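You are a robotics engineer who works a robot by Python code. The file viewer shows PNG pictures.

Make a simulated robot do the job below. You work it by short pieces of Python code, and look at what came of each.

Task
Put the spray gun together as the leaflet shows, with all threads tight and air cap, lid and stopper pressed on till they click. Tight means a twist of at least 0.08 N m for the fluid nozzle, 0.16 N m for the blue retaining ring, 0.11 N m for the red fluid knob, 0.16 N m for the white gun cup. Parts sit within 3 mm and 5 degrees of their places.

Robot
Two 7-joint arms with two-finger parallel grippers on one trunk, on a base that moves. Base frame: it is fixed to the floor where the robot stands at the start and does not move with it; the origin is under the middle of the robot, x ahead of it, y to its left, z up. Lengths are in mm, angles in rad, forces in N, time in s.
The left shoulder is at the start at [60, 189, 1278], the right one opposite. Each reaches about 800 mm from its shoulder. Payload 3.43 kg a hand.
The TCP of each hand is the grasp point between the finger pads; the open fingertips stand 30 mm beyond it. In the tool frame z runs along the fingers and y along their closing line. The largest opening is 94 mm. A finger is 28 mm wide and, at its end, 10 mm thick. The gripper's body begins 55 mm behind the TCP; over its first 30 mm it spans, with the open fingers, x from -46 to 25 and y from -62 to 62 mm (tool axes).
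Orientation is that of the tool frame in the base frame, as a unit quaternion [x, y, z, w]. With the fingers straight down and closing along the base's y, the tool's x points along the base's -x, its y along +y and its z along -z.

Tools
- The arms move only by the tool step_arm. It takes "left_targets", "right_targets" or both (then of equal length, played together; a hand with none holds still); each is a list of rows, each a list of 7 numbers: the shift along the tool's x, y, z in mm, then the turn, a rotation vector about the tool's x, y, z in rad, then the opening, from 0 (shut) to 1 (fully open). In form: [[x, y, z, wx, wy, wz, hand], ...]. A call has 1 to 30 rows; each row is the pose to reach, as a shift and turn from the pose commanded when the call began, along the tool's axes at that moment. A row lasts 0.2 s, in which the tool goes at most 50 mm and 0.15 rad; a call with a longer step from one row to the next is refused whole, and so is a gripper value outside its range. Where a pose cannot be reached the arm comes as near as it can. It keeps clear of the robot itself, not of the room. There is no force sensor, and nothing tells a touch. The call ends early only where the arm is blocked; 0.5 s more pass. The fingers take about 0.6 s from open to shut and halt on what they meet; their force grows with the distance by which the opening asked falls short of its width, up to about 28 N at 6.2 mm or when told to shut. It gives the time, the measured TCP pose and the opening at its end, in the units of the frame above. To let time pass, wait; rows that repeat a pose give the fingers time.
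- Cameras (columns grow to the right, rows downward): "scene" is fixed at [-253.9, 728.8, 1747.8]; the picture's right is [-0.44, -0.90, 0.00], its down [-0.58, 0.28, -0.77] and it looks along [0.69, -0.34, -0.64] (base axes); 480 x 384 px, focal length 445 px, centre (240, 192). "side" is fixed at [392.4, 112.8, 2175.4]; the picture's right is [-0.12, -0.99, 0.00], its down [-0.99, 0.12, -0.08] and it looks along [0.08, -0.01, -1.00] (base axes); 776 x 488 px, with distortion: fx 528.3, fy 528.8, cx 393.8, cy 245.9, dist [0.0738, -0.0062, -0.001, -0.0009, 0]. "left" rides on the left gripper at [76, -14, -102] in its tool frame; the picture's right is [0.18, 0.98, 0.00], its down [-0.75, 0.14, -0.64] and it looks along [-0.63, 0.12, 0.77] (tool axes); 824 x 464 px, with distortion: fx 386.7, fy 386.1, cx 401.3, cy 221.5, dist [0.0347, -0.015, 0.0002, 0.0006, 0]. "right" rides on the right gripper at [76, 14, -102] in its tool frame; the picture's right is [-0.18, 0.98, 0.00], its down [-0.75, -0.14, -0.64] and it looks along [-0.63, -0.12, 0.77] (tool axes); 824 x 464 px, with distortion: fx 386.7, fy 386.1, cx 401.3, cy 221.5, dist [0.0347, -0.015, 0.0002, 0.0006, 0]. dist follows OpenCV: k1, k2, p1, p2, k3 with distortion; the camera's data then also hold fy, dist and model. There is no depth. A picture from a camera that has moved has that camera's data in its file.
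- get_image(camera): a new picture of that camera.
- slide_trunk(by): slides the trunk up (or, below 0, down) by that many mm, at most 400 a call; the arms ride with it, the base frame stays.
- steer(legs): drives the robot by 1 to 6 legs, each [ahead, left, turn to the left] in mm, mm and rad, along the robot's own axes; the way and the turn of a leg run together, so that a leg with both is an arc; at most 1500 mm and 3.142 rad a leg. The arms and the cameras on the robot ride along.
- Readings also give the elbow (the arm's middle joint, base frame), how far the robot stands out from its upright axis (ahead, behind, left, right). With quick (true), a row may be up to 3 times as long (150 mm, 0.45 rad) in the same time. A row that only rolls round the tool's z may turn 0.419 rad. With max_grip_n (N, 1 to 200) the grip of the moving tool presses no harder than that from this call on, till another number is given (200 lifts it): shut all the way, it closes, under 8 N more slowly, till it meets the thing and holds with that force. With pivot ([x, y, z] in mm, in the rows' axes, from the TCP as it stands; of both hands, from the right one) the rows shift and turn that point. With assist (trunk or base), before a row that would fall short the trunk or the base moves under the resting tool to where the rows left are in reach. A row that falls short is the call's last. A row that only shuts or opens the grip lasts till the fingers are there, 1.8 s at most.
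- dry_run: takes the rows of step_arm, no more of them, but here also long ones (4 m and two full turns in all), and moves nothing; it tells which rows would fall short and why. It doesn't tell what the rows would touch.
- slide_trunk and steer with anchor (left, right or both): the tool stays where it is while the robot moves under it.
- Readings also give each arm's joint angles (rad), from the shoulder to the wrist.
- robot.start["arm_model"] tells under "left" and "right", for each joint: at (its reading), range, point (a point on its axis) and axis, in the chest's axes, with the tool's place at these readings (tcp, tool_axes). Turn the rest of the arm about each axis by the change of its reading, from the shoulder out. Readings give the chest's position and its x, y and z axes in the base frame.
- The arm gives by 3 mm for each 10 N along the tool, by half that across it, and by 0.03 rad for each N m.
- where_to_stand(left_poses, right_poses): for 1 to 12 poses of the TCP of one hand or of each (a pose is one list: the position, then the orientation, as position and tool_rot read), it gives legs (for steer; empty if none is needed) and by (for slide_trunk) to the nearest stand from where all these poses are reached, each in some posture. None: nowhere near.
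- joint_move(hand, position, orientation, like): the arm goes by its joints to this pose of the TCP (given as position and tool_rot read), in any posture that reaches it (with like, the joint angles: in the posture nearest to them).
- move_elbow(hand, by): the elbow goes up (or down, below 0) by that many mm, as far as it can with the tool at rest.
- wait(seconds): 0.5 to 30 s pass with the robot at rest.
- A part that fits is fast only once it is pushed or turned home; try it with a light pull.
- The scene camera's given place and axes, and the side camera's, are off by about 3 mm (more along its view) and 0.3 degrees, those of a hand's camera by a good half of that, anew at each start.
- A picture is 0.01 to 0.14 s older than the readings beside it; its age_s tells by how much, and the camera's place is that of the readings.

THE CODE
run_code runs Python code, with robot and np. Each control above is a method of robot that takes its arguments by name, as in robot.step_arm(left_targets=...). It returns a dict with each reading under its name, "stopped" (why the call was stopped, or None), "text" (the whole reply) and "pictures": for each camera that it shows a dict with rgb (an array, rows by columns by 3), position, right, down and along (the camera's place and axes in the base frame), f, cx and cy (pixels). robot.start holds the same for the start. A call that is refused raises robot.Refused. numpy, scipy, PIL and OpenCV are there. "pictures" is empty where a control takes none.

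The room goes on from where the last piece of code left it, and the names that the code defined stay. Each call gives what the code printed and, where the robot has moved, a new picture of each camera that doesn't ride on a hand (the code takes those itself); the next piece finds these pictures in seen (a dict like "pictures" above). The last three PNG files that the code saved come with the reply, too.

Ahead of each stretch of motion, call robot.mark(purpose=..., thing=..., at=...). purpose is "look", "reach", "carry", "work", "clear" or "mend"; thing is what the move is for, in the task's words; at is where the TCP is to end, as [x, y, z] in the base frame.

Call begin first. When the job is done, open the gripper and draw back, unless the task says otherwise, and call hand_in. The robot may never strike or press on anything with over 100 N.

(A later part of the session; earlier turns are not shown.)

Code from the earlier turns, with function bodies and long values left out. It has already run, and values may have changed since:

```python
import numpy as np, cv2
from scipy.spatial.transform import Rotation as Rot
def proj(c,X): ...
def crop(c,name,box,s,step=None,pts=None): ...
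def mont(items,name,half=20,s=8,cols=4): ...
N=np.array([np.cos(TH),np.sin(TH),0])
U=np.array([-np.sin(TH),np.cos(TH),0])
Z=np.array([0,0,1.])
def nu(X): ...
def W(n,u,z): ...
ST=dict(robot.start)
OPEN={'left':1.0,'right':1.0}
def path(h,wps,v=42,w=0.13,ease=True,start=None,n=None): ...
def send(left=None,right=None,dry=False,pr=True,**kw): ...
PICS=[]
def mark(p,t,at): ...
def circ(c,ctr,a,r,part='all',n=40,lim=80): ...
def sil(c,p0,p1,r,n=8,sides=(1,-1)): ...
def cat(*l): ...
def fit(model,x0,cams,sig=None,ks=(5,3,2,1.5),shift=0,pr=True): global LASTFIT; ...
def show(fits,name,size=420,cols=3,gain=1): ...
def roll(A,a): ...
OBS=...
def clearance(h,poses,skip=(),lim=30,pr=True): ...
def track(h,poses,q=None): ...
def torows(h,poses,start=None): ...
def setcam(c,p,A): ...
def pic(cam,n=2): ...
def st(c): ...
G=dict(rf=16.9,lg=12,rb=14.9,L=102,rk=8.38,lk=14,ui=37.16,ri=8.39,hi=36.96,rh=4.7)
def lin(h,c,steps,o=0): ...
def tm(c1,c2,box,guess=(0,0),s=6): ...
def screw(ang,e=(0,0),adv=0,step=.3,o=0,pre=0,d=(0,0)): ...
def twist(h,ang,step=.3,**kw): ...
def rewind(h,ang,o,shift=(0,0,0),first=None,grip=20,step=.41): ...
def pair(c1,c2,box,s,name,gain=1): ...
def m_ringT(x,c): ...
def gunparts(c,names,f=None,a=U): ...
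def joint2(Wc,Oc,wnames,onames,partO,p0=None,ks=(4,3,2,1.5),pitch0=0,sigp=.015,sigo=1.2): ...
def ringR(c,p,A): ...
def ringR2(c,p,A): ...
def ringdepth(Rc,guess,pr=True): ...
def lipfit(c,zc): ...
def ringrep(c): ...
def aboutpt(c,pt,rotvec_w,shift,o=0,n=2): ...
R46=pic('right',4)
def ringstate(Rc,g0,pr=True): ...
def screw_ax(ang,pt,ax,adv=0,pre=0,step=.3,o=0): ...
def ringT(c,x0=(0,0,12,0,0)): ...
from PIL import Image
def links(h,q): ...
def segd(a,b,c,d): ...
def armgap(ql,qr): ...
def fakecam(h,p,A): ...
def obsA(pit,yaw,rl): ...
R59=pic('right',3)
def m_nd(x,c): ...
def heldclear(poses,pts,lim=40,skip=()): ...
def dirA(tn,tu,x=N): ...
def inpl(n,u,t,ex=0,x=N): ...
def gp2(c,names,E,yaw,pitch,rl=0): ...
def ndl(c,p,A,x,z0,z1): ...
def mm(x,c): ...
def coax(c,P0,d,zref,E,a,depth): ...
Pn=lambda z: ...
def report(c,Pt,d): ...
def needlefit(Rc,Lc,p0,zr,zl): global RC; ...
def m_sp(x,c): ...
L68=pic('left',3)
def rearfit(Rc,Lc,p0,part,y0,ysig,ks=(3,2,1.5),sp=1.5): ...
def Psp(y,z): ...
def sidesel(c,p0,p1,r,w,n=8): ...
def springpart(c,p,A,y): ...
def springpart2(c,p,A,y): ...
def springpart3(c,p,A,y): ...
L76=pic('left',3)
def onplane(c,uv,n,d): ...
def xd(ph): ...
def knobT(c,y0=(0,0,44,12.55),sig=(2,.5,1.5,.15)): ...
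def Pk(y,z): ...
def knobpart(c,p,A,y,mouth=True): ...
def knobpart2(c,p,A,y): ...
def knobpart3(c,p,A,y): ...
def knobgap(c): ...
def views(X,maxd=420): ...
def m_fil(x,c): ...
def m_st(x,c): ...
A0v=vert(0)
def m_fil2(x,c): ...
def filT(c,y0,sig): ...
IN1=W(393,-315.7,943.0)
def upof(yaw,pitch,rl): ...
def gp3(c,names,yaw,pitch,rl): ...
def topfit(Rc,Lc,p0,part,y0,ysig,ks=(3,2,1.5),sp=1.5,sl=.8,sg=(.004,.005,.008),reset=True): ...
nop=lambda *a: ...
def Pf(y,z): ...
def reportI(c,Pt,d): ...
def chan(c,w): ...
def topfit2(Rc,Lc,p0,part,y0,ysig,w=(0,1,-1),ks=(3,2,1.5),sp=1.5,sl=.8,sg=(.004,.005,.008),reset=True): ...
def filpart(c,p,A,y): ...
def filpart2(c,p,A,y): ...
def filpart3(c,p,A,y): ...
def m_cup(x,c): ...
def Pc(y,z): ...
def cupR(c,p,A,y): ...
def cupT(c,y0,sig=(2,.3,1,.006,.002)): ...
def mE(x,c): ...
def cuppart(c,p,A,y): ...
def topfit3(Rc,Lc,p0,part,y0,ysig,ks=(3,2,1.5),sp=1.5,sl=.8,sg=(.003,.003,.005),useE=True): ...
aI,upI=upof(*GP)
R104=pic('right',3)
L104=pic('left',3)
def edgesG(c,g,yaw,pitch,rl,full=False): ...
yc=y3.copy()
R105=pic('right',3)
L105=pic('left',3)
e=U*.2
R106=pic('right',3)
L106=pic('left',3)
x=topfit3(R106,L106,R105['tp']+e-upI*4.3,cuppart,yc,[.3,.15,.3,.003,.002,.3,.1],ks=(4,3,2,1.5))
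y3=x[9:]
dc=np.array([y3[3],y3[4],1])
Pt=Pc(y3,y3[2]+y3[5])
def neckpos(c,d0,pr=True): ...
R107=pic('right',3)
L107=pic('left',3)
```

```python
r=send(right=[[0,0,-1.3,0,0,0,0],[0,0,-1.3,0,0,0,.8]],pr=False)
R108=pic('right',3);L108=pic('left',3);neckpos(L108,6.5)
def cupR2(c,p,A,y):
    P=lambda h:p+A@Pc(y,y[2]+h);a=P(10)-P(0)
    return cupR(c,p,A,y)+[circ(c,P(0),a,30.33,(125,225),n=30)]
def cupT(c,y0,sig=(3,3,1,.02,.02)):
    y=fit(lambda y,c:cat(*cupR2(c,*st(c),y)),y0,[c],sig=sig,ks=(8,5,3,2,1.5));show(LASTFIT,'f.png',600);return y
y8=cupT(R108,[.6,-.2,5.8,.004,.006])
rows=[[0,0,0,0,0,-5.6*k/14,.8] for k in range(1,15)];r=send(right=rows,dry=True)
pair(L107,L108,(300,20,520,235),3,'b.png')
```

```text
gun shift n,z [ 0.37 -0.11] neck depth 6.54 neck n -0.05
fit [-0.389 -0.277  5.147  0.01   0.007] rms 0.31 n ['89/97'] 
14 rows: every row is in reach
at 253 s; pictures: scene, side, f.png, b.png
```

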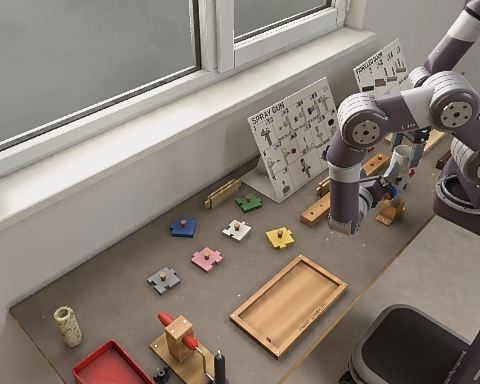

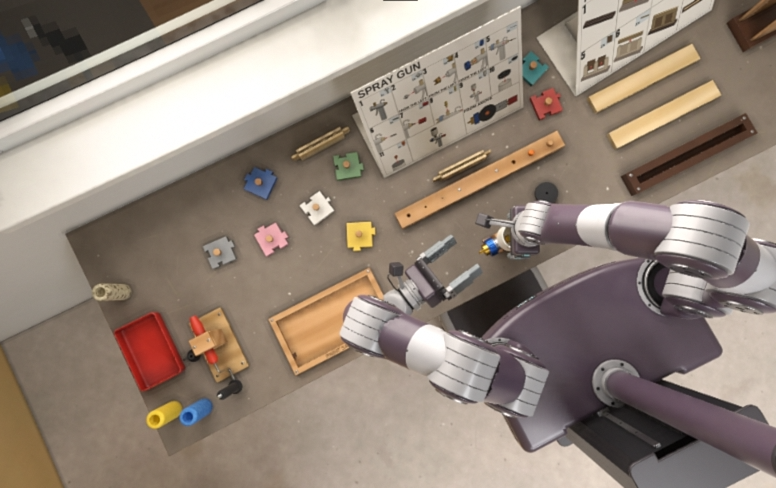

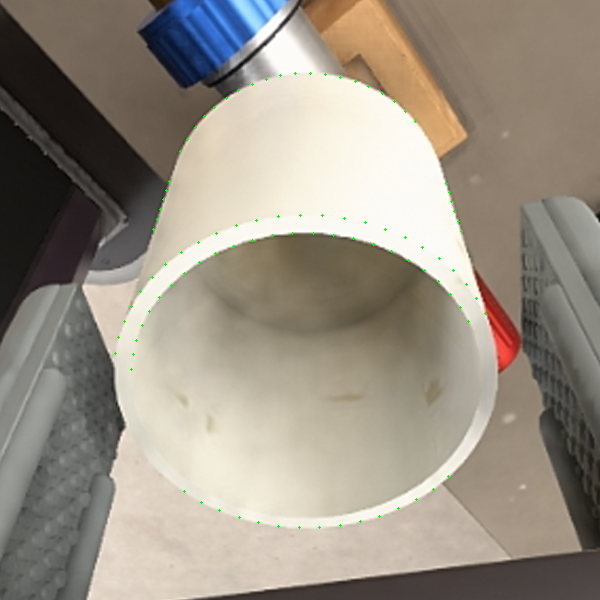

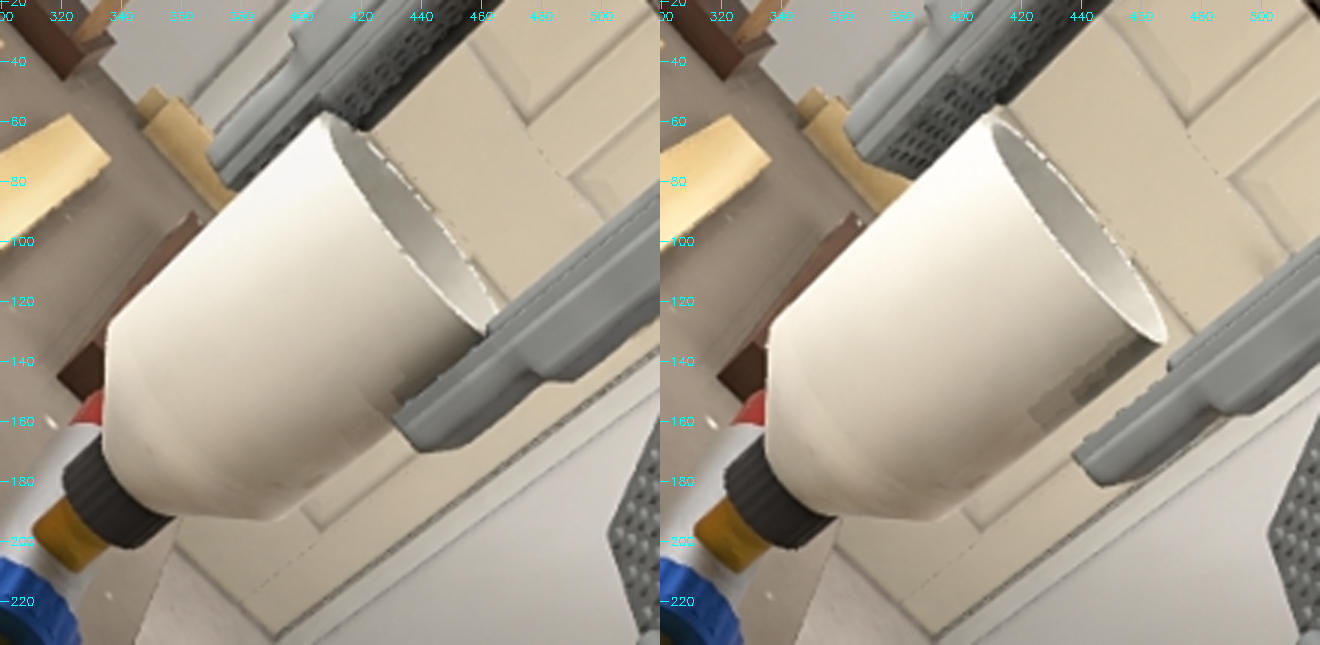

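```python
def rewind2(ang,o,tl=(0,0),sh=(0,0,0),grip=14,first=False):
    R0=Rot.from_rotvec([tl[0],tl[1],0]);n=int(np.ceil(abs(ang)/.405));rows=[[0,0,0,0,0,0,o]] if first else []
    ax=R0.apply([0,0,1.]);prev=np.zeros(3)
    for k in range(1,n+1):
        f=min(1,k/3);rv=(Rot.from_rotvec(np.array([tl[0],tl[1],0])*f)*Rot.from_euler('z',ang*k/n)).as_rotvec();m=np.linalg.norm(rv)
        rv=min([rv*(1+2*np.pi*j/m) for j in(0,-1,1)],key=lambda a:np.linalg.norm(a-prev));prev=rv
        rows.append([float(v) for v in np.r_[np.array(sh)*f,rv,o]])
    rows.append(rows[-1][:6]+[0]);return rows
rows=rewind2(-5.6,.8,(0,.008),(-.4,0,0))
try: r=send(right=rows,max_grip_n=14)
except robot.Refused as ex: print(ex);r=send(right=rewind2(-5.6,.8,(0,0),(-.4,0,0)),max_grip_n=14)
R109=pic('right',3);L109=pic('left',3);neckpos(L109,6.5);y9=cupT(R109,[0,-.25,5.3,.003,.006])
r=twist('right',5.6,adv=.95,pre=.3,step=.37)
R110=pic('right',3);L110=pic('left',3);neckpos(L110,7.4)
pair(L109,L110,(300,135,390,235),8,'b.png');pair(R109,R110,(290,20,520,270),3,'a.png')
```

```text
t 257.7 stopped None
  left [ 401.198 -174.57  1026.8  ] w 92.3 q [ 0.707  0.742  0.911  1.639 -2.108 -1.543 -2.639]
  right [ 392.394 -315.498 1042.3  ] w 59.3 q [-0.749  0.148  0.555  1.991 -0.023  0.459 -2.78 ]
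  ! right joints allow a turn about the tool's z of: [5.76, -0.175]
gun shift n,z [0.66 0.25] neck depth 6.62 neck n -0.11
fit [ 0.12  -0.08   5.831  0.006 -0.002] rms 0.34 n ['71/97'] 
t 261.4 stopped None
  left [ 401.267 -174.382 1026.8  ] w 92.3 q [ 0.707  0.742  0.911  1.639 -2.108 -1.543 -2.639]
  right [ 392.616 -315.473 1040.   ] w 58.9 q [-0.749  0.131  0.586  1.974 -0.028  0.459  2.826]
  ! right joints allow a turn about the tool's z of: [0.175, -5.76]
gun shift n,z [0.87 0.21] neck depth 7.41 neck n -0.11
at 261 s; pictures: scene, side, f.png, b.png, a.png
```

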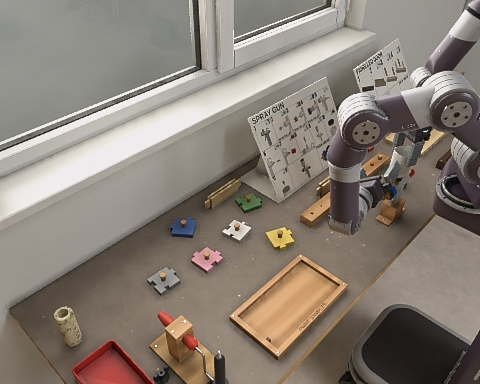

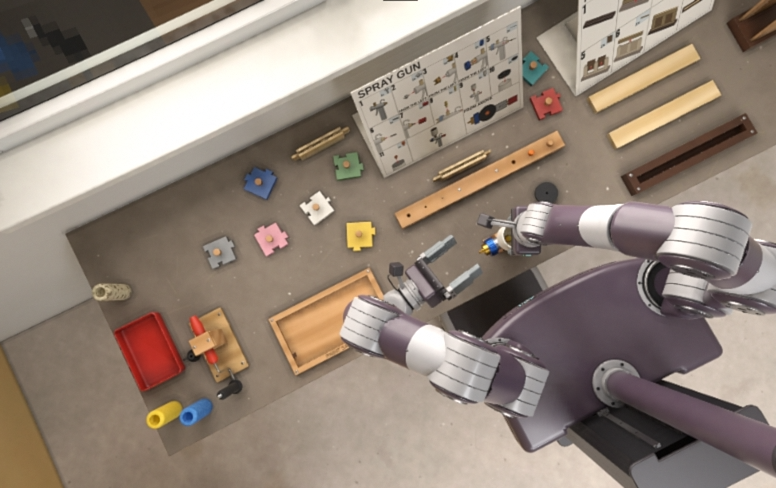

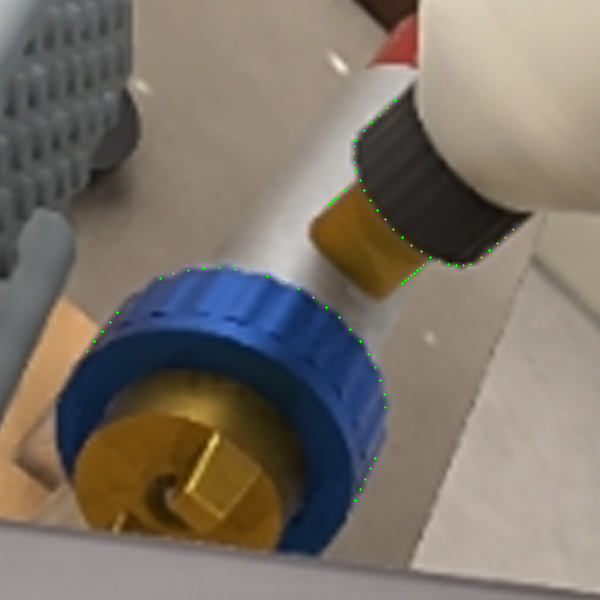

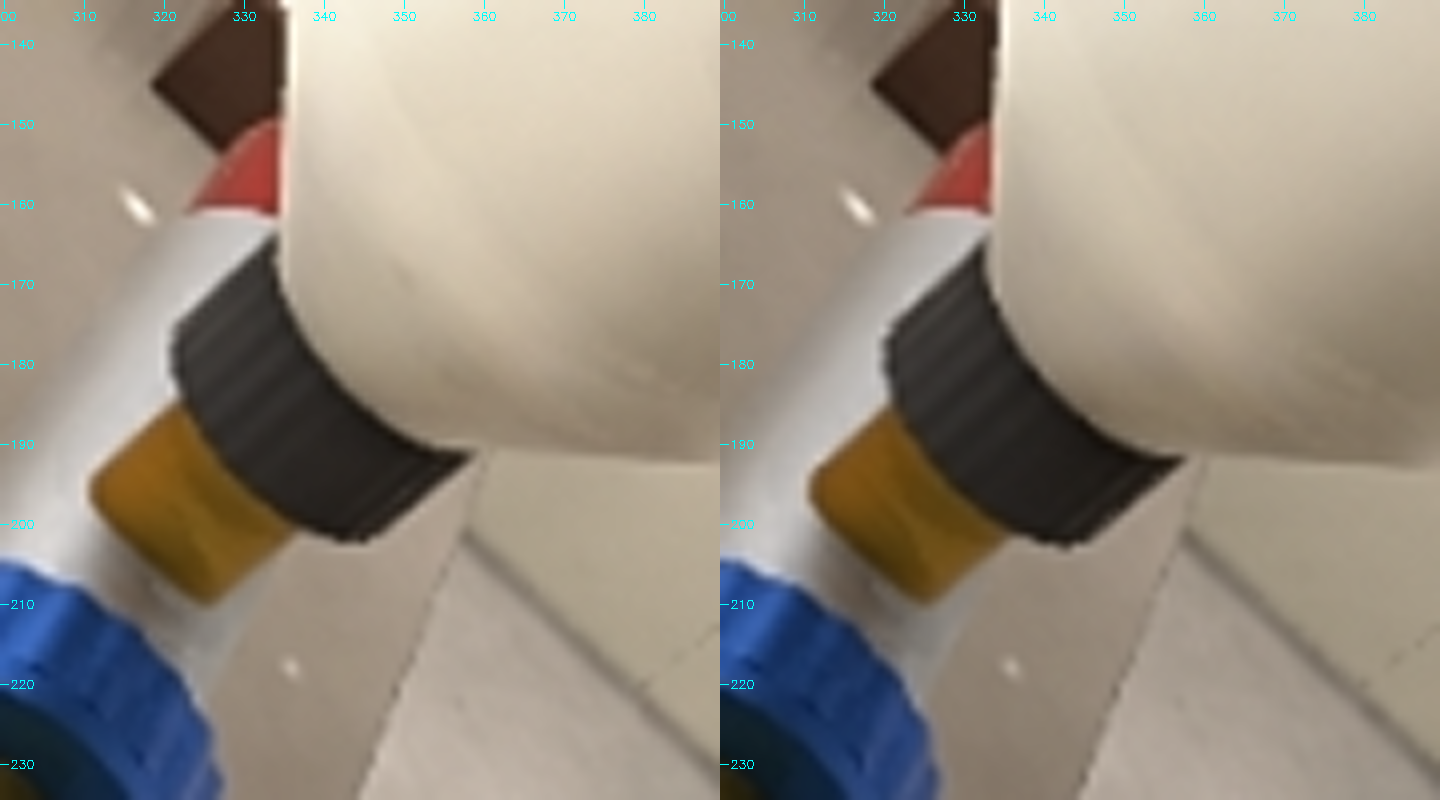

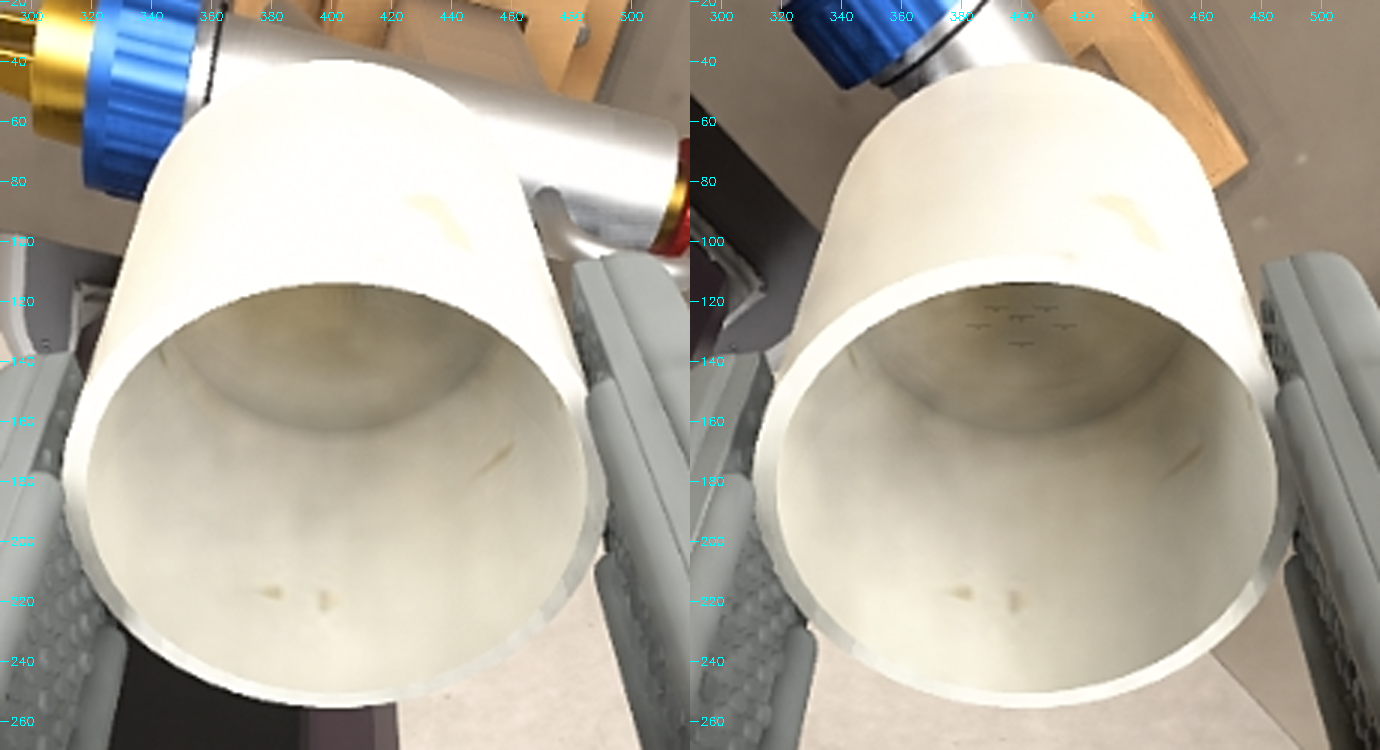

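```python
A=R110['tA']
r=rewind('right',-5.65,.8,shift=A.T@(U*.8-N*.3),grip=12)
R111=pic('right',3);L111=pic('left',3);neckpos(L111,7.4)
r=twist('right',5.65,adv=.9,step=.38)
R112=pic('right',3);L112=pic('left',3);neckpos(L112,8.3)
pair(R111,R112,(290,20,520,270),3,'a.png')
```

```text
t 266.3 stopped None
  left [ 401.361 -174.417 1026.8  ] w 92.3 q [ 0.707  0.742  0.911  1.639 -2.108 -1.543 -2.639]
  right [ 392.353 -312.713 1041.3  ] w 59.2 q [-0.752  0.152  0.56   1.984 -0.024  0.456 -2.822]
  ! right joints allow a turn about the tool's z of: [5.76, -0.175]
gun shift n,z [ 0.21 -0.09] neck depth 7.43 neck n -0.11
t 269.7 stopped None
  left [ 401.267 -174.382 1026.8  ] w 92.3 q [ 0.707  0.742  0.911  1.639 -2.108 -1.543 -2.639]
  right [ 392.542 -314.807 1040.3  ] w 59.2 q [-0.749  0.134  0.59   1.969 -0.019  0.456  2.819]
  ! right joints allow a turn about the tool's z of: [0.175, -5.76]
gun shift n,z [0.39 0.12] neck depth 8.38 neck n -0.11
at 270 s; pictures: scene, side, f.png, a.png
```

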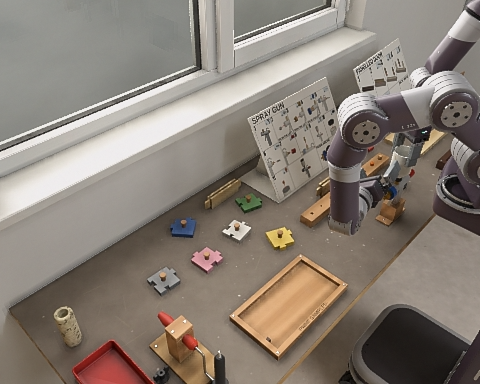

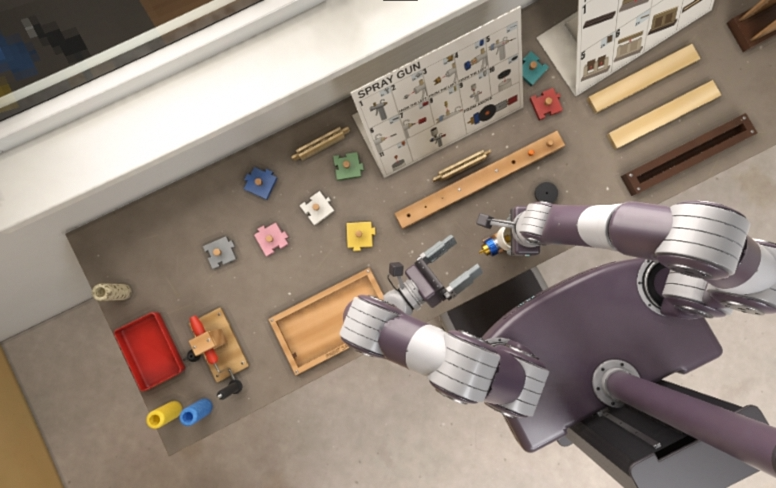

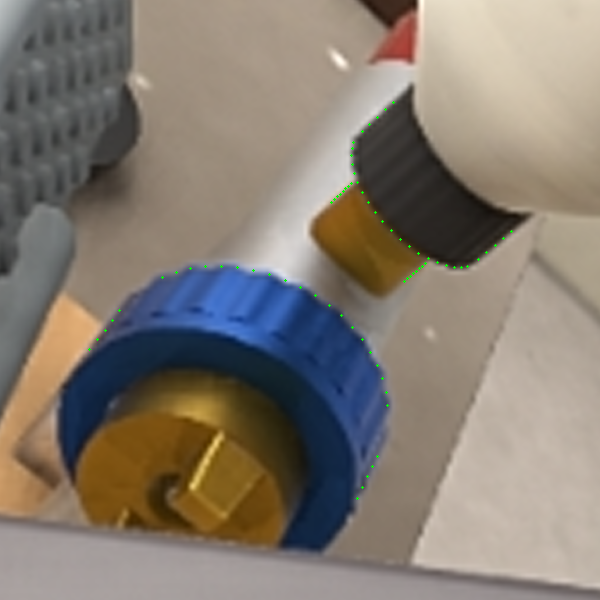

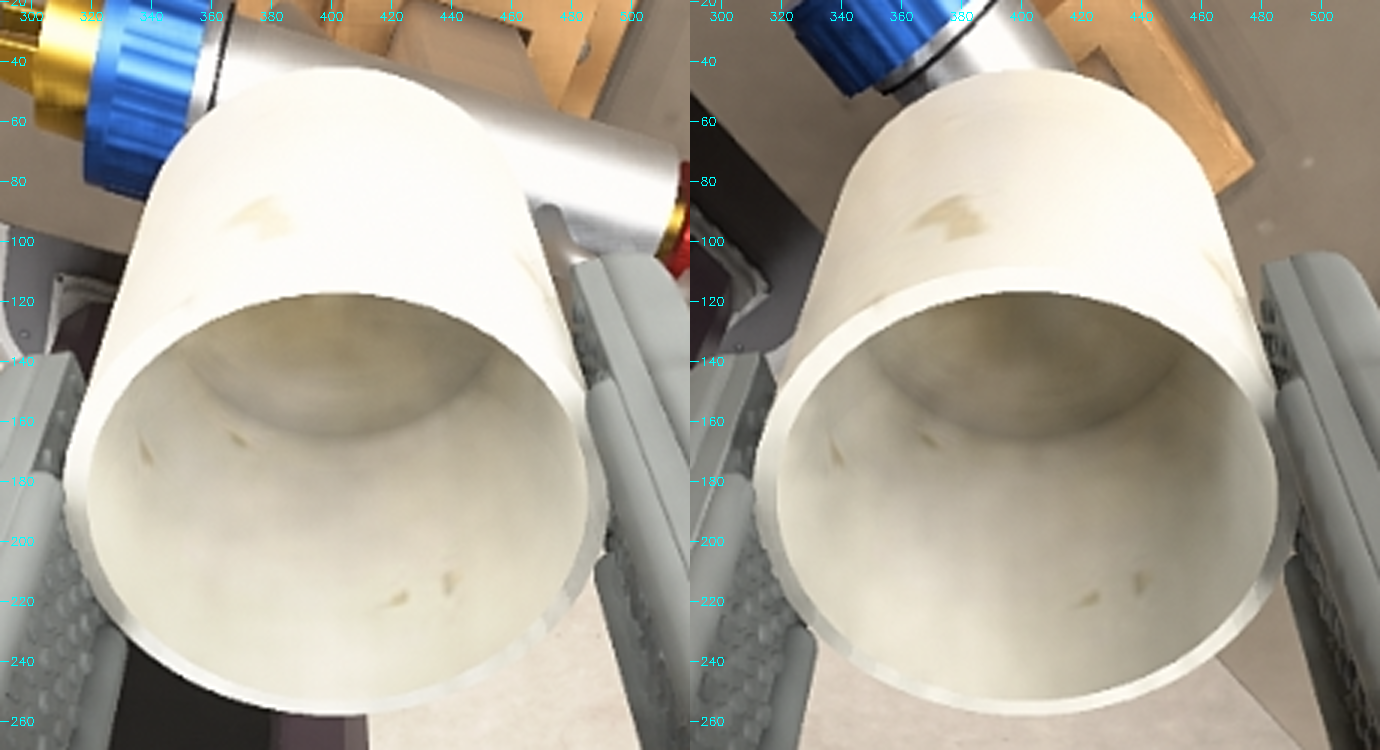

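```python
y11=cupT(R111,[-1,-.1,5.5,.003,0]);sh=R111['tA']@np.array([y11[0],0,0])*.7;print(nu(sh))
r=rewind('right',-5.7,.8,shift=R112['tA'].T@sh,grip=12)
R113=pic('right',3);L113=pic('left',3);neckpos(L113,8.4);y13=cupT(R113,[0,-.1,5.5,.003,0])
r=twist('right',4.7,adv=.75,step=.37,e=(y13[0],0))
R114=pic('right',3);L114=pic('left',3);neckpos(L114,9)
pair(R113,R114,(290,20,520,270),3,'a.png')
```

```text
fit [-0.624 -0.123  5.166  0.005  0.003] rms 0.31 n ['72/97'] 
[-0.392 -0.192  0.004]
t 274.5 stopped None
  left [ 401.163 -174.664 1026.9  ] w 92.3 q [ 0.707  0.742  0.911  1.639 -2.108 -1.543 -2.639]
  right [ 391.633 -313.513 1039.9  ] w 59.3 q [-0.75   0.154  0.564  1.984 -0.021  0.456 -2.88 ]
  ! right joints allow a turn about the tool's z of: [5.76, 0.0]
gun shift n,z [ 0.35 -0.36] neck depth 8.31 neck n -0.12
fit [ 0.544 -0.139  5.163  0.006  0.003] rms 0.36 n ['77/97'] 
t 277.5 stopped None
  left [ 401.257 -174.699 1027.   ] w 92.3 q [ 0.707  0.742  0.911  1.639 -2.108 -1.543 -2.639]
  right [ 392.191 -314.891 1038.1  ] w 59.4 q [-0.747  0.138  0.592  1.967 -0.019  0.456  1.82 ]
  ! right joints allow a turn about the tool's z of: [1.222, -4.712]
gun shift n,z [ 0.17 -0.37] neck depth 9.11 neck n -0.17
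at 278 s; pictures: scene, side, f.png, a.png
```

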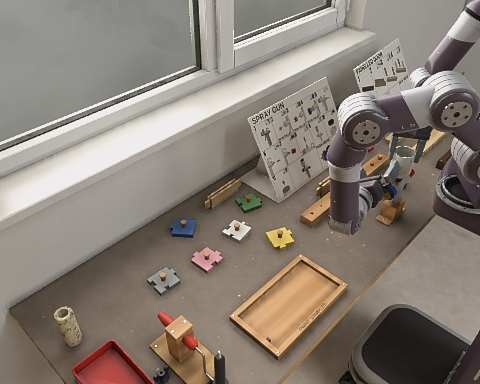

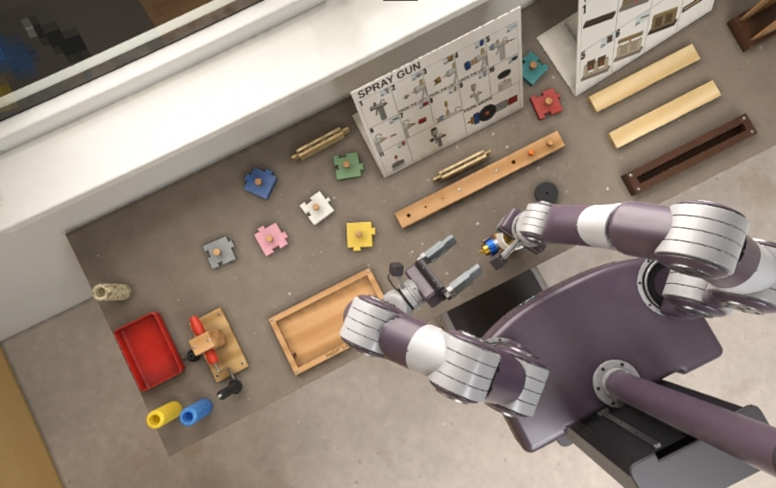

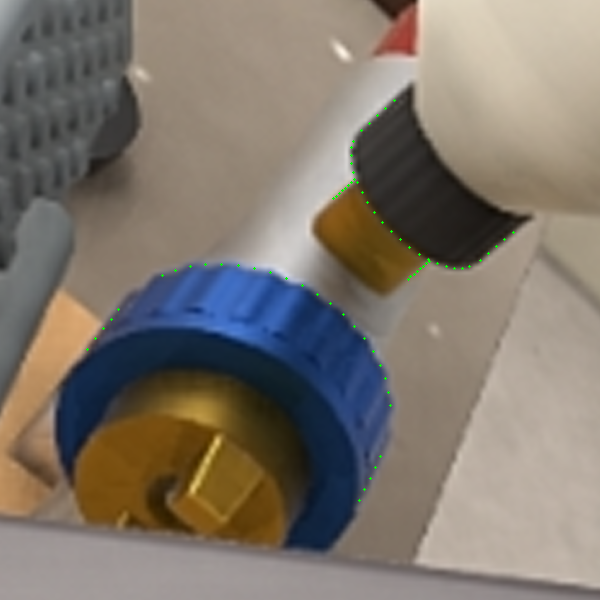

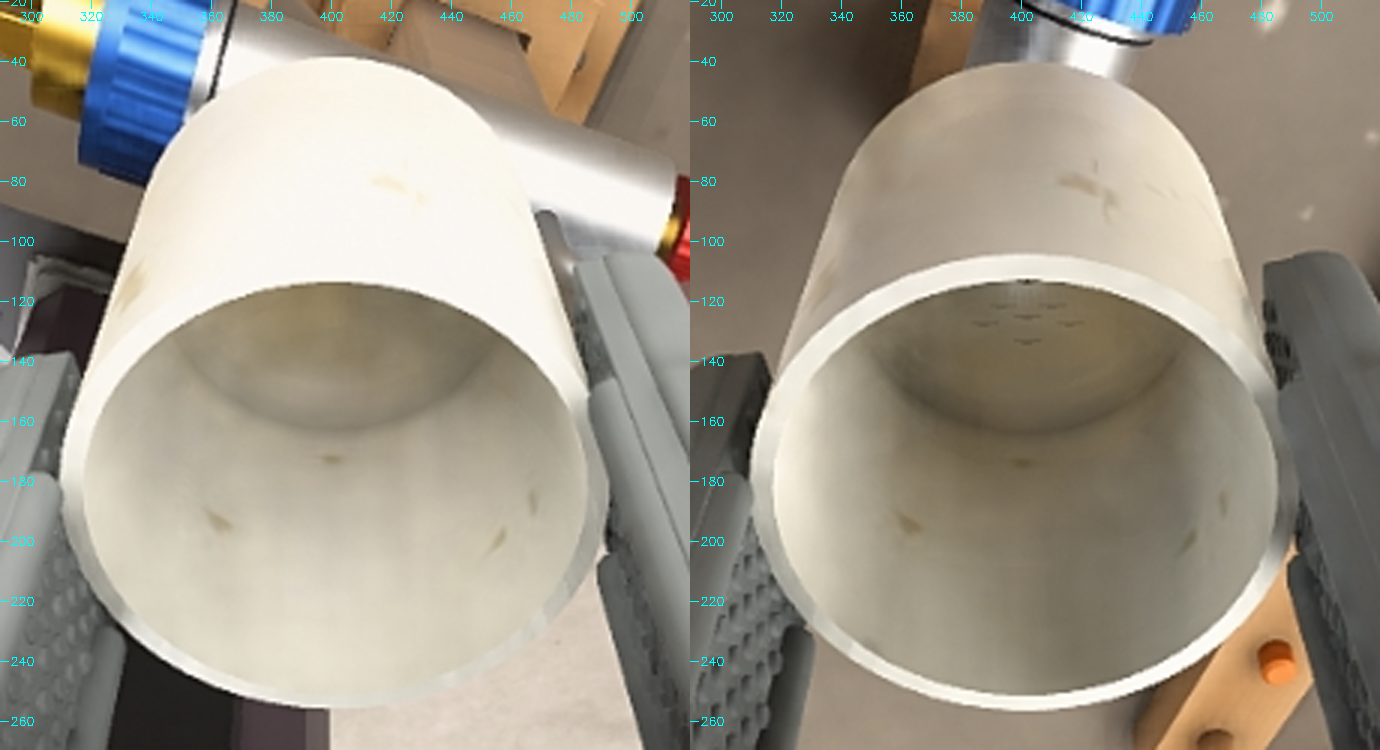

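```python
r=twist('right',1.08,adv=.1,step=.27,e=(.4,0))
R115=pic('right',3);L115=pic('left',3);neckpos(L115,9.2)
pair(R114,R115,(290,20,520,270),3,'a.png');pair(L114,L115,(255,135,390,265),5,'b.png')
```

```text
t 278.8 stopped None
  left [ 402.116 -173.523 1026.5  ] w 92.3 q [ 0.707  0.742  0.911  1.639 -2.108 -1.543 -2.639]
  right [ 394.182 -314.984 1039.1  ] w 59.5 q [-0.749  0.136  0.593  1.962 -0.024  0.461  2.897]
  ! right joints allow a turn about the tool's z of: [0.0, -5.76]
gun shift n,z [0.89 1.06] neck depth 9.29 neck n -0.59
at 279 s; pictures: scene, side, f.png, a.png, b.png
```

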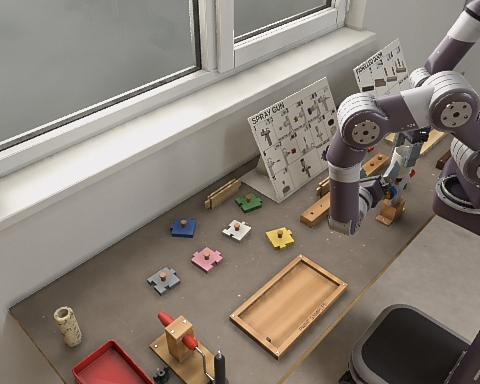

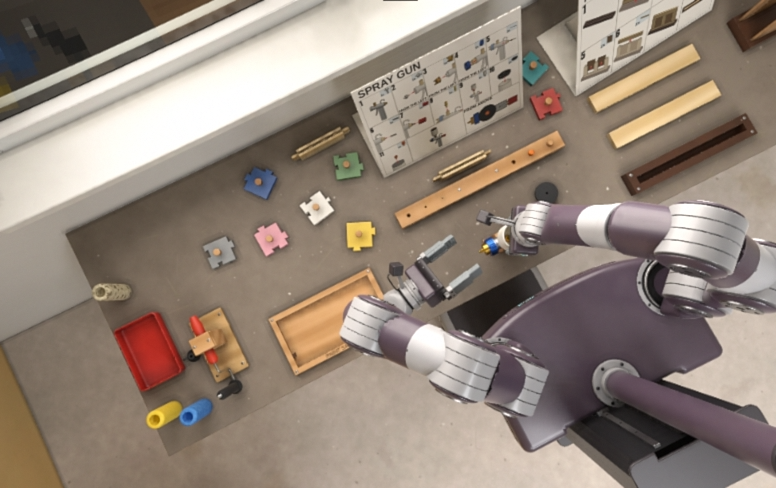

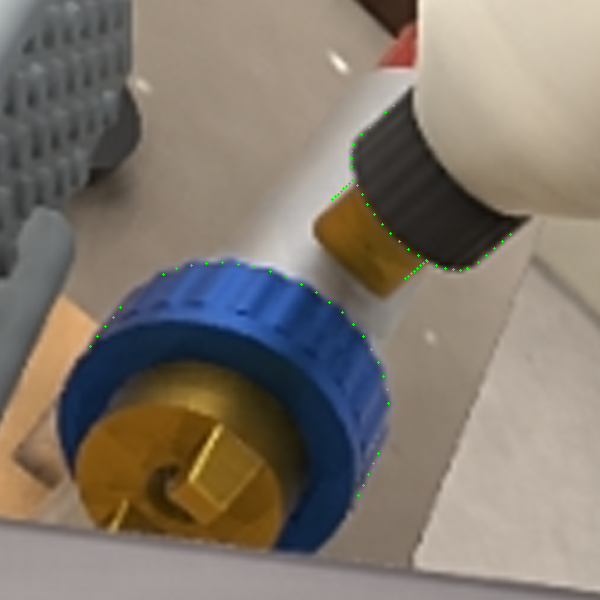

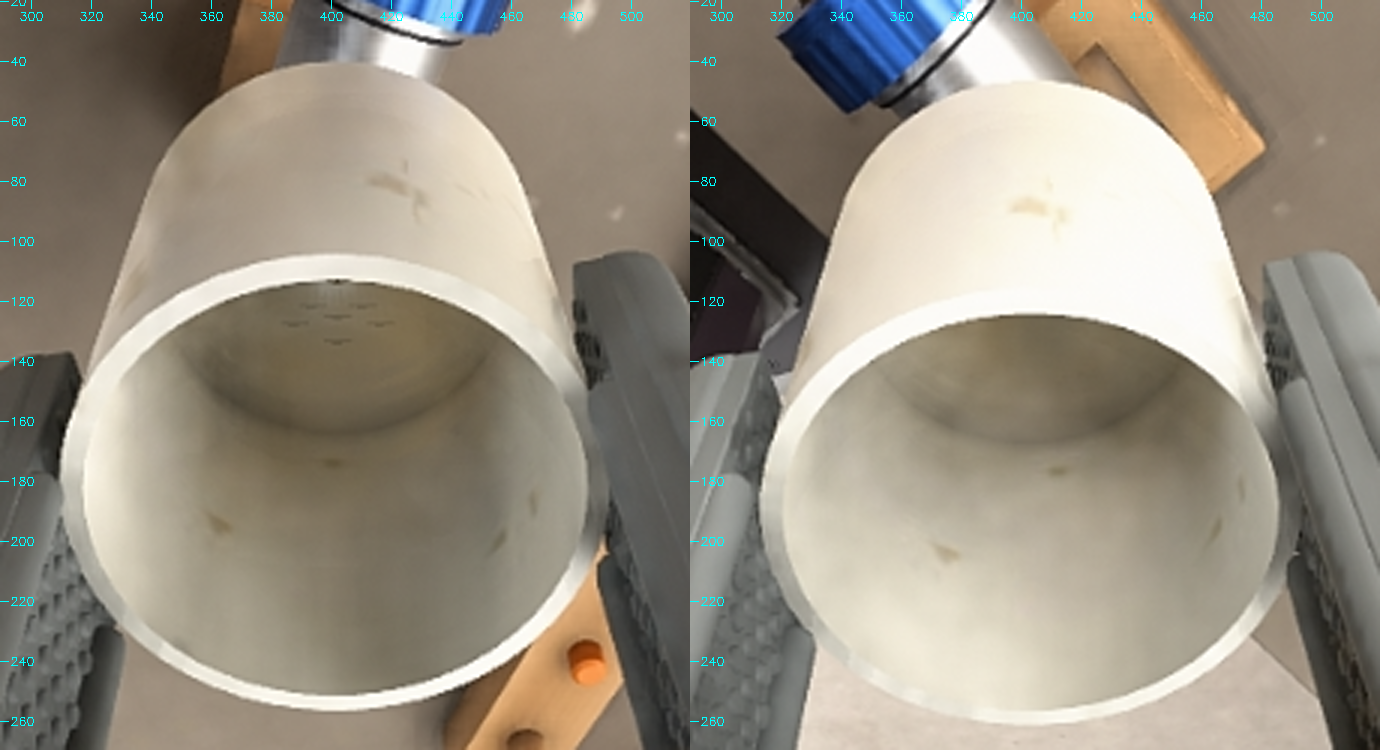

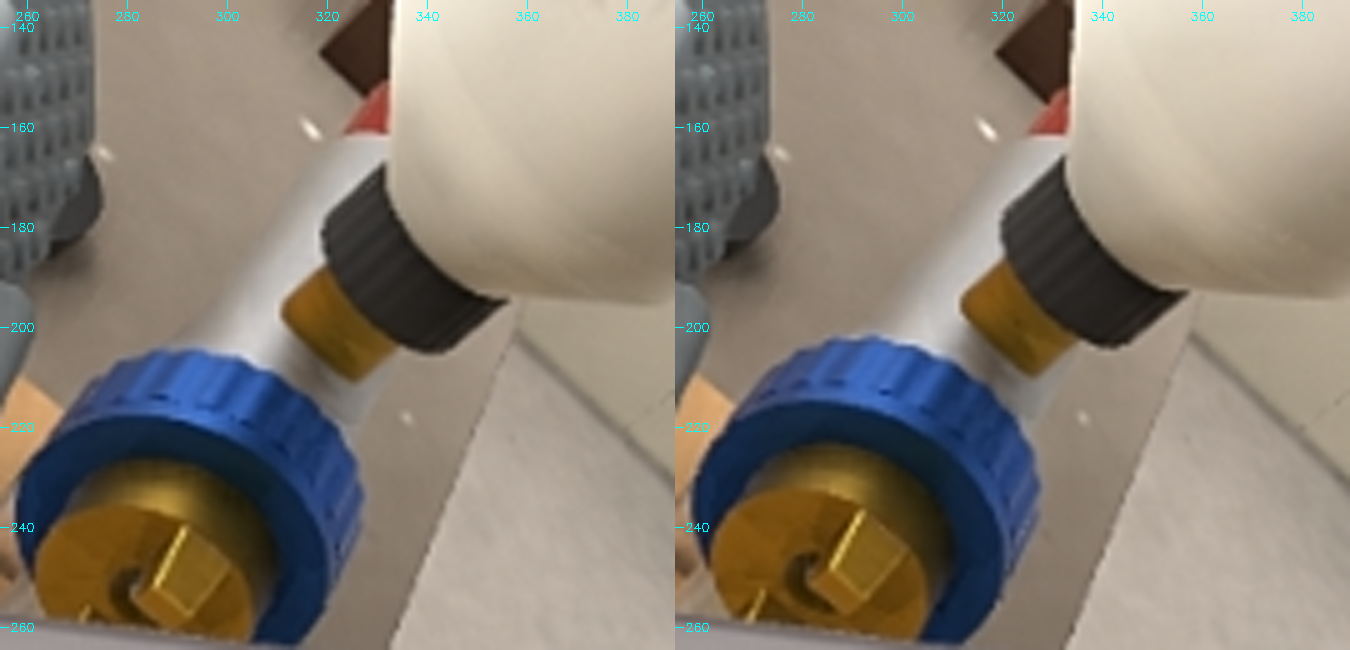

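```python
vl=views(W(450.6,-501.4,780),460);print(vl[:30])
sel=[s for s in vl if s[1] in(R59['id'],R46['id'],L76['id'],L68['id'])][:3]+vl[:5]
mont([(PICS[s[1]],s[3]) for s in sel],'a.png',half=60,s=3,cols=4)
```

```text
[(173, 18, 'right', [777.0, 58.0]), (178, 16, 'right', [764.0, 35.0]), (251, 146, 'right', [293.0, 257.0]), (356, 72, 'right', [637.0, 27.0]), (357, 20, 'right', [637.0, 29.0]), (357, 23, 'right', [638.0, 27.0]), (357, 25, 'right', [638.0, 27.0]), (357, 29, 'right', [640.0, 28.0]), (357, 31, 'right', [637.0, 28.0]), (357, 33, 'right', [637.0, 28.0]), (357, 39, 'right', [639.0, 28.0]), (357, 42, 'right', [638.0, 29.0]), (357, 52, 'right', [638.0, 27.0]), (357, 62, 'right', [639.0, 27.0]), (357, 66, 'right', [638.0, 28.0]), (357, 70, 'right', [638.0, 28.0]), (357, 75, 'right', [639.0, 28.0]), (357, 77, 'right', [639.0, 28.0]), (357, 80, 'right', [635.0, 27.0]), (357, 82, 'right', [636.0, 27.0]), (357, 84, 'right', [635.0, 27.0]), (357, 86, 'right', [637.0, 27.0]), (357, 88, 'right', [637.0, 27.0]), (357, 90, 'right', [639.0, 28.0]), (357, 92, 'right', [637.0, 27.0]), (357, 94, 'right', [637.0, 27.0]), (357, 96, 'right', [637.0, 27.0]), (357, 99, 'right', [637.0, 27.0]), (357, 104, 'right', [637.0, 27.0]), (357, 107, 'right', [637.0, 27.0])]
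at 279 s; pictures: a.png
```

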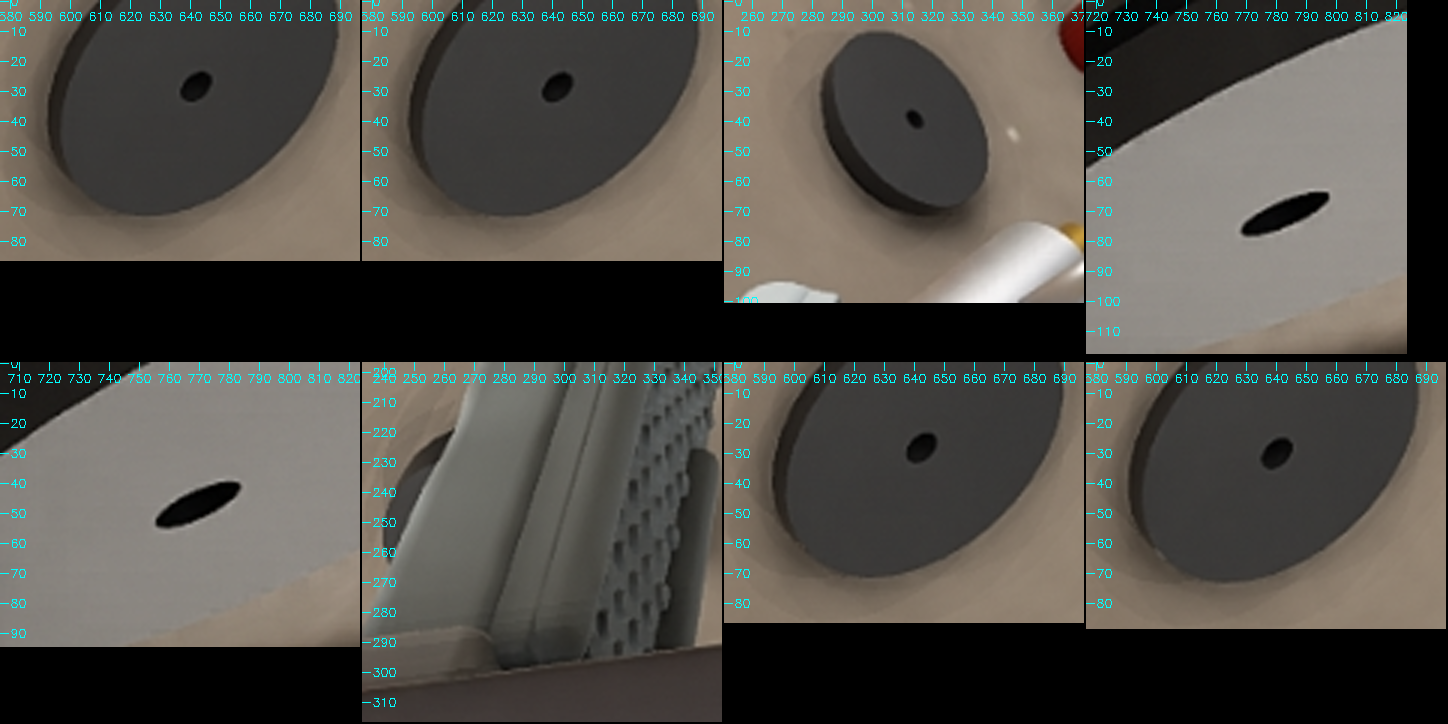

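```python
lows=[]
for s in vl:
    c=PICS[s[1]];d=np.array(c['position'])-W(450.6,-501.4,780);el=np.degrees(np.arcsin(d[2]/np.linalg.norm(d)))
    if el<27 and s[3][1]>30 and 60<s[3][0]<760: lows.append((round(el),s[0],s[1],s[2],s[3]))
print(sorted(lows)[:12])
g=lambda c,box,s,k=2.2: crop(np.clip(c['rgb']*k,0,255).astype(np.uint8),None,box,s)
ims=[g(PICS[18],(660,0,824,130),4)]
for l in sorted(lows)[:3]:
    u,v=map(int,l[4]);ims.append(g(PICS[l[2]],(u-45,max(0,v-45),u+45,max(0,v-45)+90),5))
H=max(i.shape[0] for i in ims);Image.fromarray(np.hstack([np.pad(i,((0,H-i.shape[0]),(0,0),(0,0))) for i in ims])).save('a.png')
def m_lid(x,c):
    b=W(x[0],x[1],769.9);t=b+Z*x[2]
    return cat(circ(c,t,Z,x[3],'all',n=60),circ(c,t-Z*x[4],Z,x[3],(-60,60)),circ(c,t,Z,x[5],'all',n=16))
XL=fit(m_lid,[450.6,-501.4,15,30,6,3],[R59,L76,R104,PICS[18]],sig=[4,4,3,2,3,1],shift=1.2,ks=(6,4,3,2,1.5));show(LASTFIT,'f.png',420,4,gain=2)
```

```text
[(27, 398, 28, 'left', [250.0, 67.0]), (27, 398, 38, 'left', [248.0, 62.0]), (27, 399, 30, 'left', [249.0, 66.0]), (27, 400, 32, 'left', [251.0, 66.0])]
fit [ 450.633 -501.364   14.838   29.884    8.976    3.218] rms 0.35 n ['67/96', '94/96', '78/96', '59/96'] [[-0.0, -0.7, 0.6], [-0.4, 0.3, -0.5], [0.3, 0.5, -0.1], [0.2, -0.0, -0.1]]
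at 279 s; pictures: f.png
```

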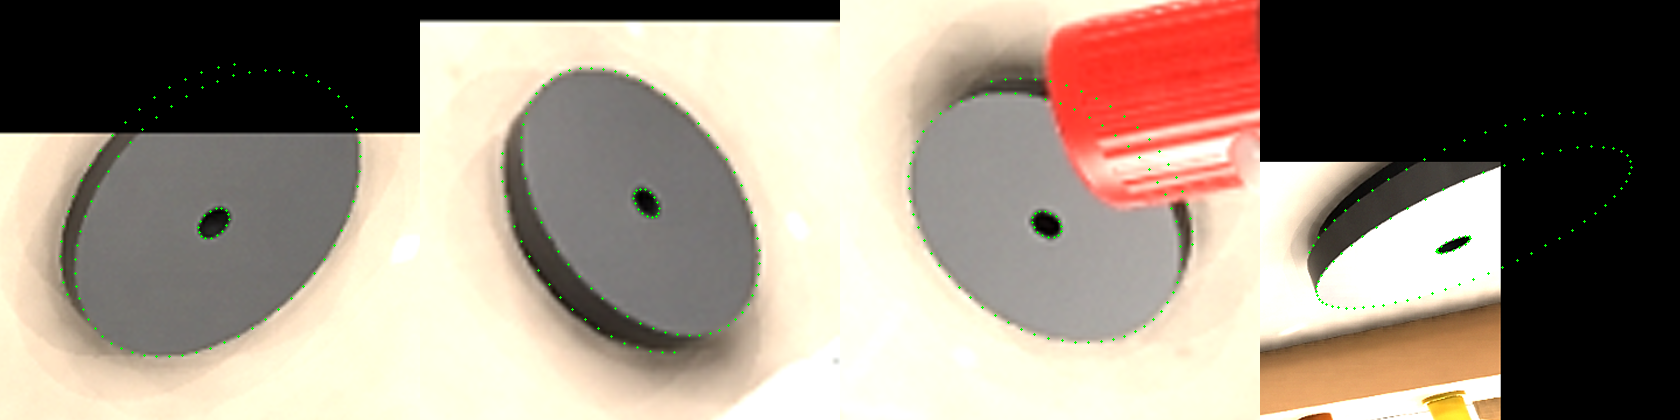

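```python
c=LASTFIT[3][0];sh=np.array([.2,0,-.1]);t=W(XL[0],XL[1],769.9)+Z*XL[2]
pts=np.vstack([proj(c,circ(c,t-Z*d,Z,r_,(-88,30),n=30)[0]) for d,r_ in((0,29.9),(7,29.9),(14.8,27.3))])
i1=crop(np.clip(c['rgb']*3.5,0,255).astype(np.uint8),None,(655,0,824,115),6,pts=pts);i2=crop(np.clip(c['rgb']*3.5,0,255).astype(np.uint8),None,(655,0,824,115),6)
Image.fromarray(np.vstack([i1,i2])).save('g.png')
```

```text
at 279 s; pictures: g.png
```

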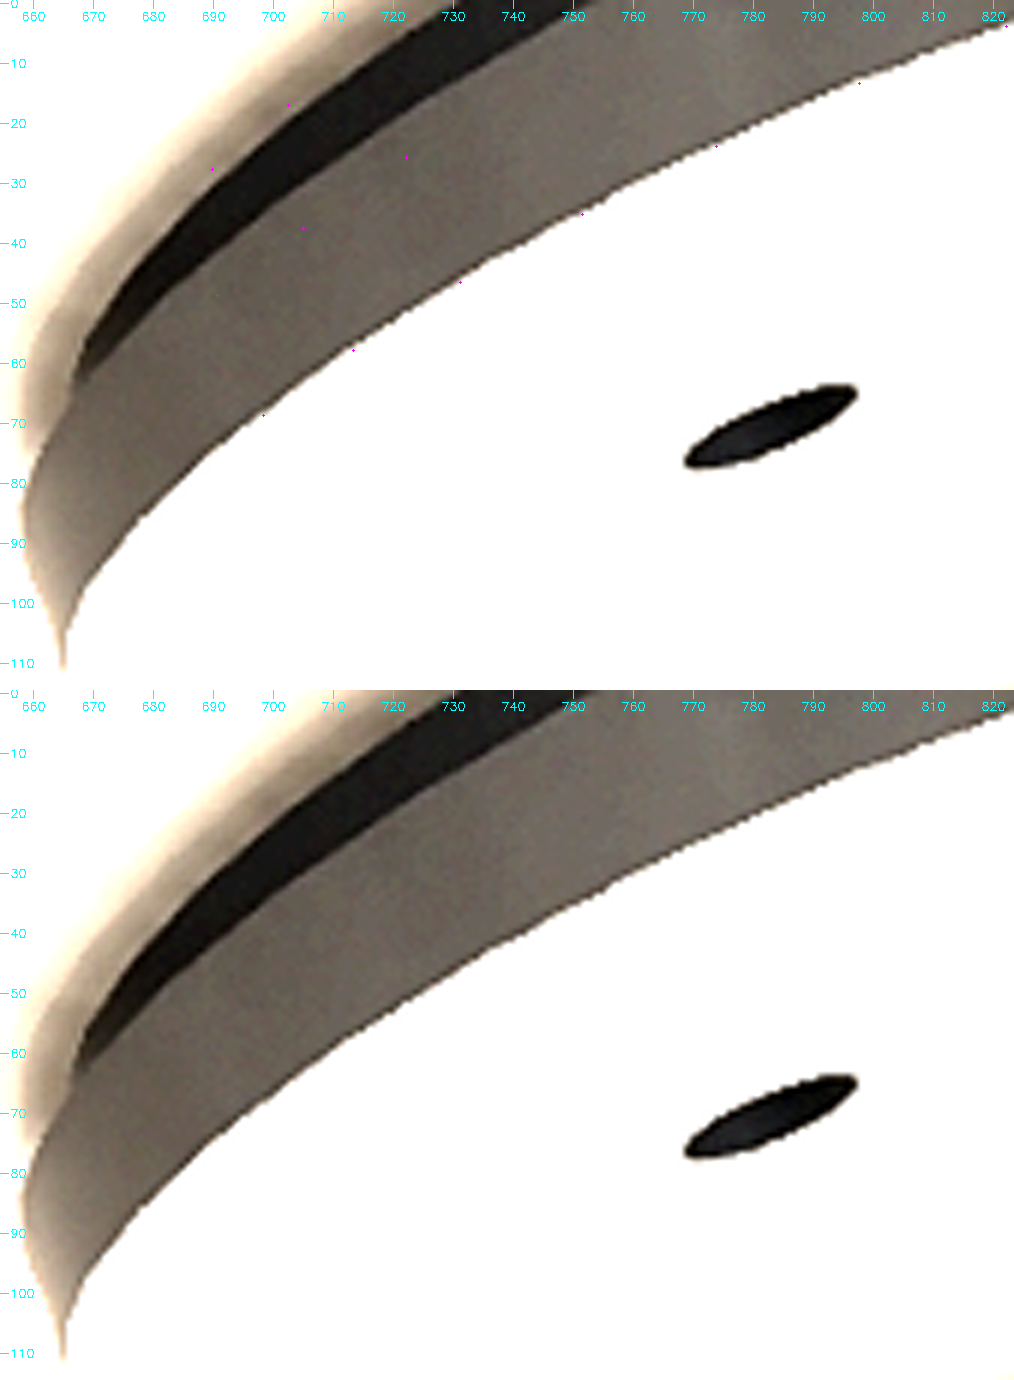

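```python
OBS.pop('filtin',None);OBS['cupon']=('c',393,-314,31,1034)
p0,A0=W(392.3,-314.6,1039),R115['tA'];PL=W(450.6,-501.4,834);up0=-A0[:,2]
def rolled(A,a): return roll(A,a)
ang=Rot.from_matrix(A0.T@A0v).as_rotvec();print(ang)
def Af(f): return A0@Rot.from_rotvec(ang*f).as_matrix()
OPEN['right']=.86
ps=[(p0,A0,.86)]+path('right',[(p0+up0*42,A0,.86,30),(W(412,-372,1088),Af(.3),.86),(W(446,-478,1005),Af(.8),.86),(PL+Z*45,A0v,.86),(PL,A0v,.86)],start=(p0,A0),w=.27)
tr=track('right',ps);print(len(ps));print(tr.round(2));clearance('right',ps[2:],lim=40);print([armgap(np.array(ST['left_joint angles']),b[:7])[0] for b in tr])
rows=torows('right',ps,start=(p0,A0));r=send(right=rows,dry=True)
```

```text
[-0.014  0.014 -2.124]
14
[[-0.74  0.14  0.6   1.97 -0.02  0.46  2.88  0.  ]
 [-0.74  0.11  0.57  1.97 -0.02  0.5   2.88  0.  ]
 [-0.72  0.05  0.54  1.99 -0.01  0.57  2.79  0.  ]
 [-0.66  0.02  0.53  2.02 -0.02  0.58  2.51  0.  ]
 [-0.57 -0.    0.53  2.05 -0.02  0.57  2.16  0.  ]
 [-0.48 -0.    0.56  2.07 -0.02  0.52  1.8   0.  ]
 [-0.37  0.03  0.6   2.07 -0.02  0.44  1.43  0.  ]
 [-0.27  0.08  0.63  2.06 -0.01  0.37  1.06  0.  ]
 [-0.17  0.14  0.67  2.03 -0.01  0.3   0.7   0.  ]
 [-0.12  0.23  0.72  1.97 -0.    0.21  0.45  0.  ]
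 [-0.09  0.35  0.78  1.9   0.01  0.11  0.28  0.  ]
 [-0.06  0.46  0.86  1.78  0.04  0.04  0.09  0.  ]
 [-0.05  0.62  0.85  1.7  -0.06 -0.03  0.11  0.  ]
 [-0.05  0.69  0.87  1.64 -0.04 -0.06  0.09  0.  ]]
right 12 clear {('cupon', 'fingers'): (13.3, 0), ('tail', 'fingers'): (37.5, 11), ('lid', 'fingers'): (20.5, 11), ('tail', 'body'): (19.7, 11), ('table', 'fingers'): (34.0, 11), ('gun', 'body'): (39.4, 11)}
[55, 55, 63, 92, 122, 126, 134, 155, 183, 205, 220, 231, 242, 242]
14 rows: every row is in reach
at 279 s; pictures: scene, side
```

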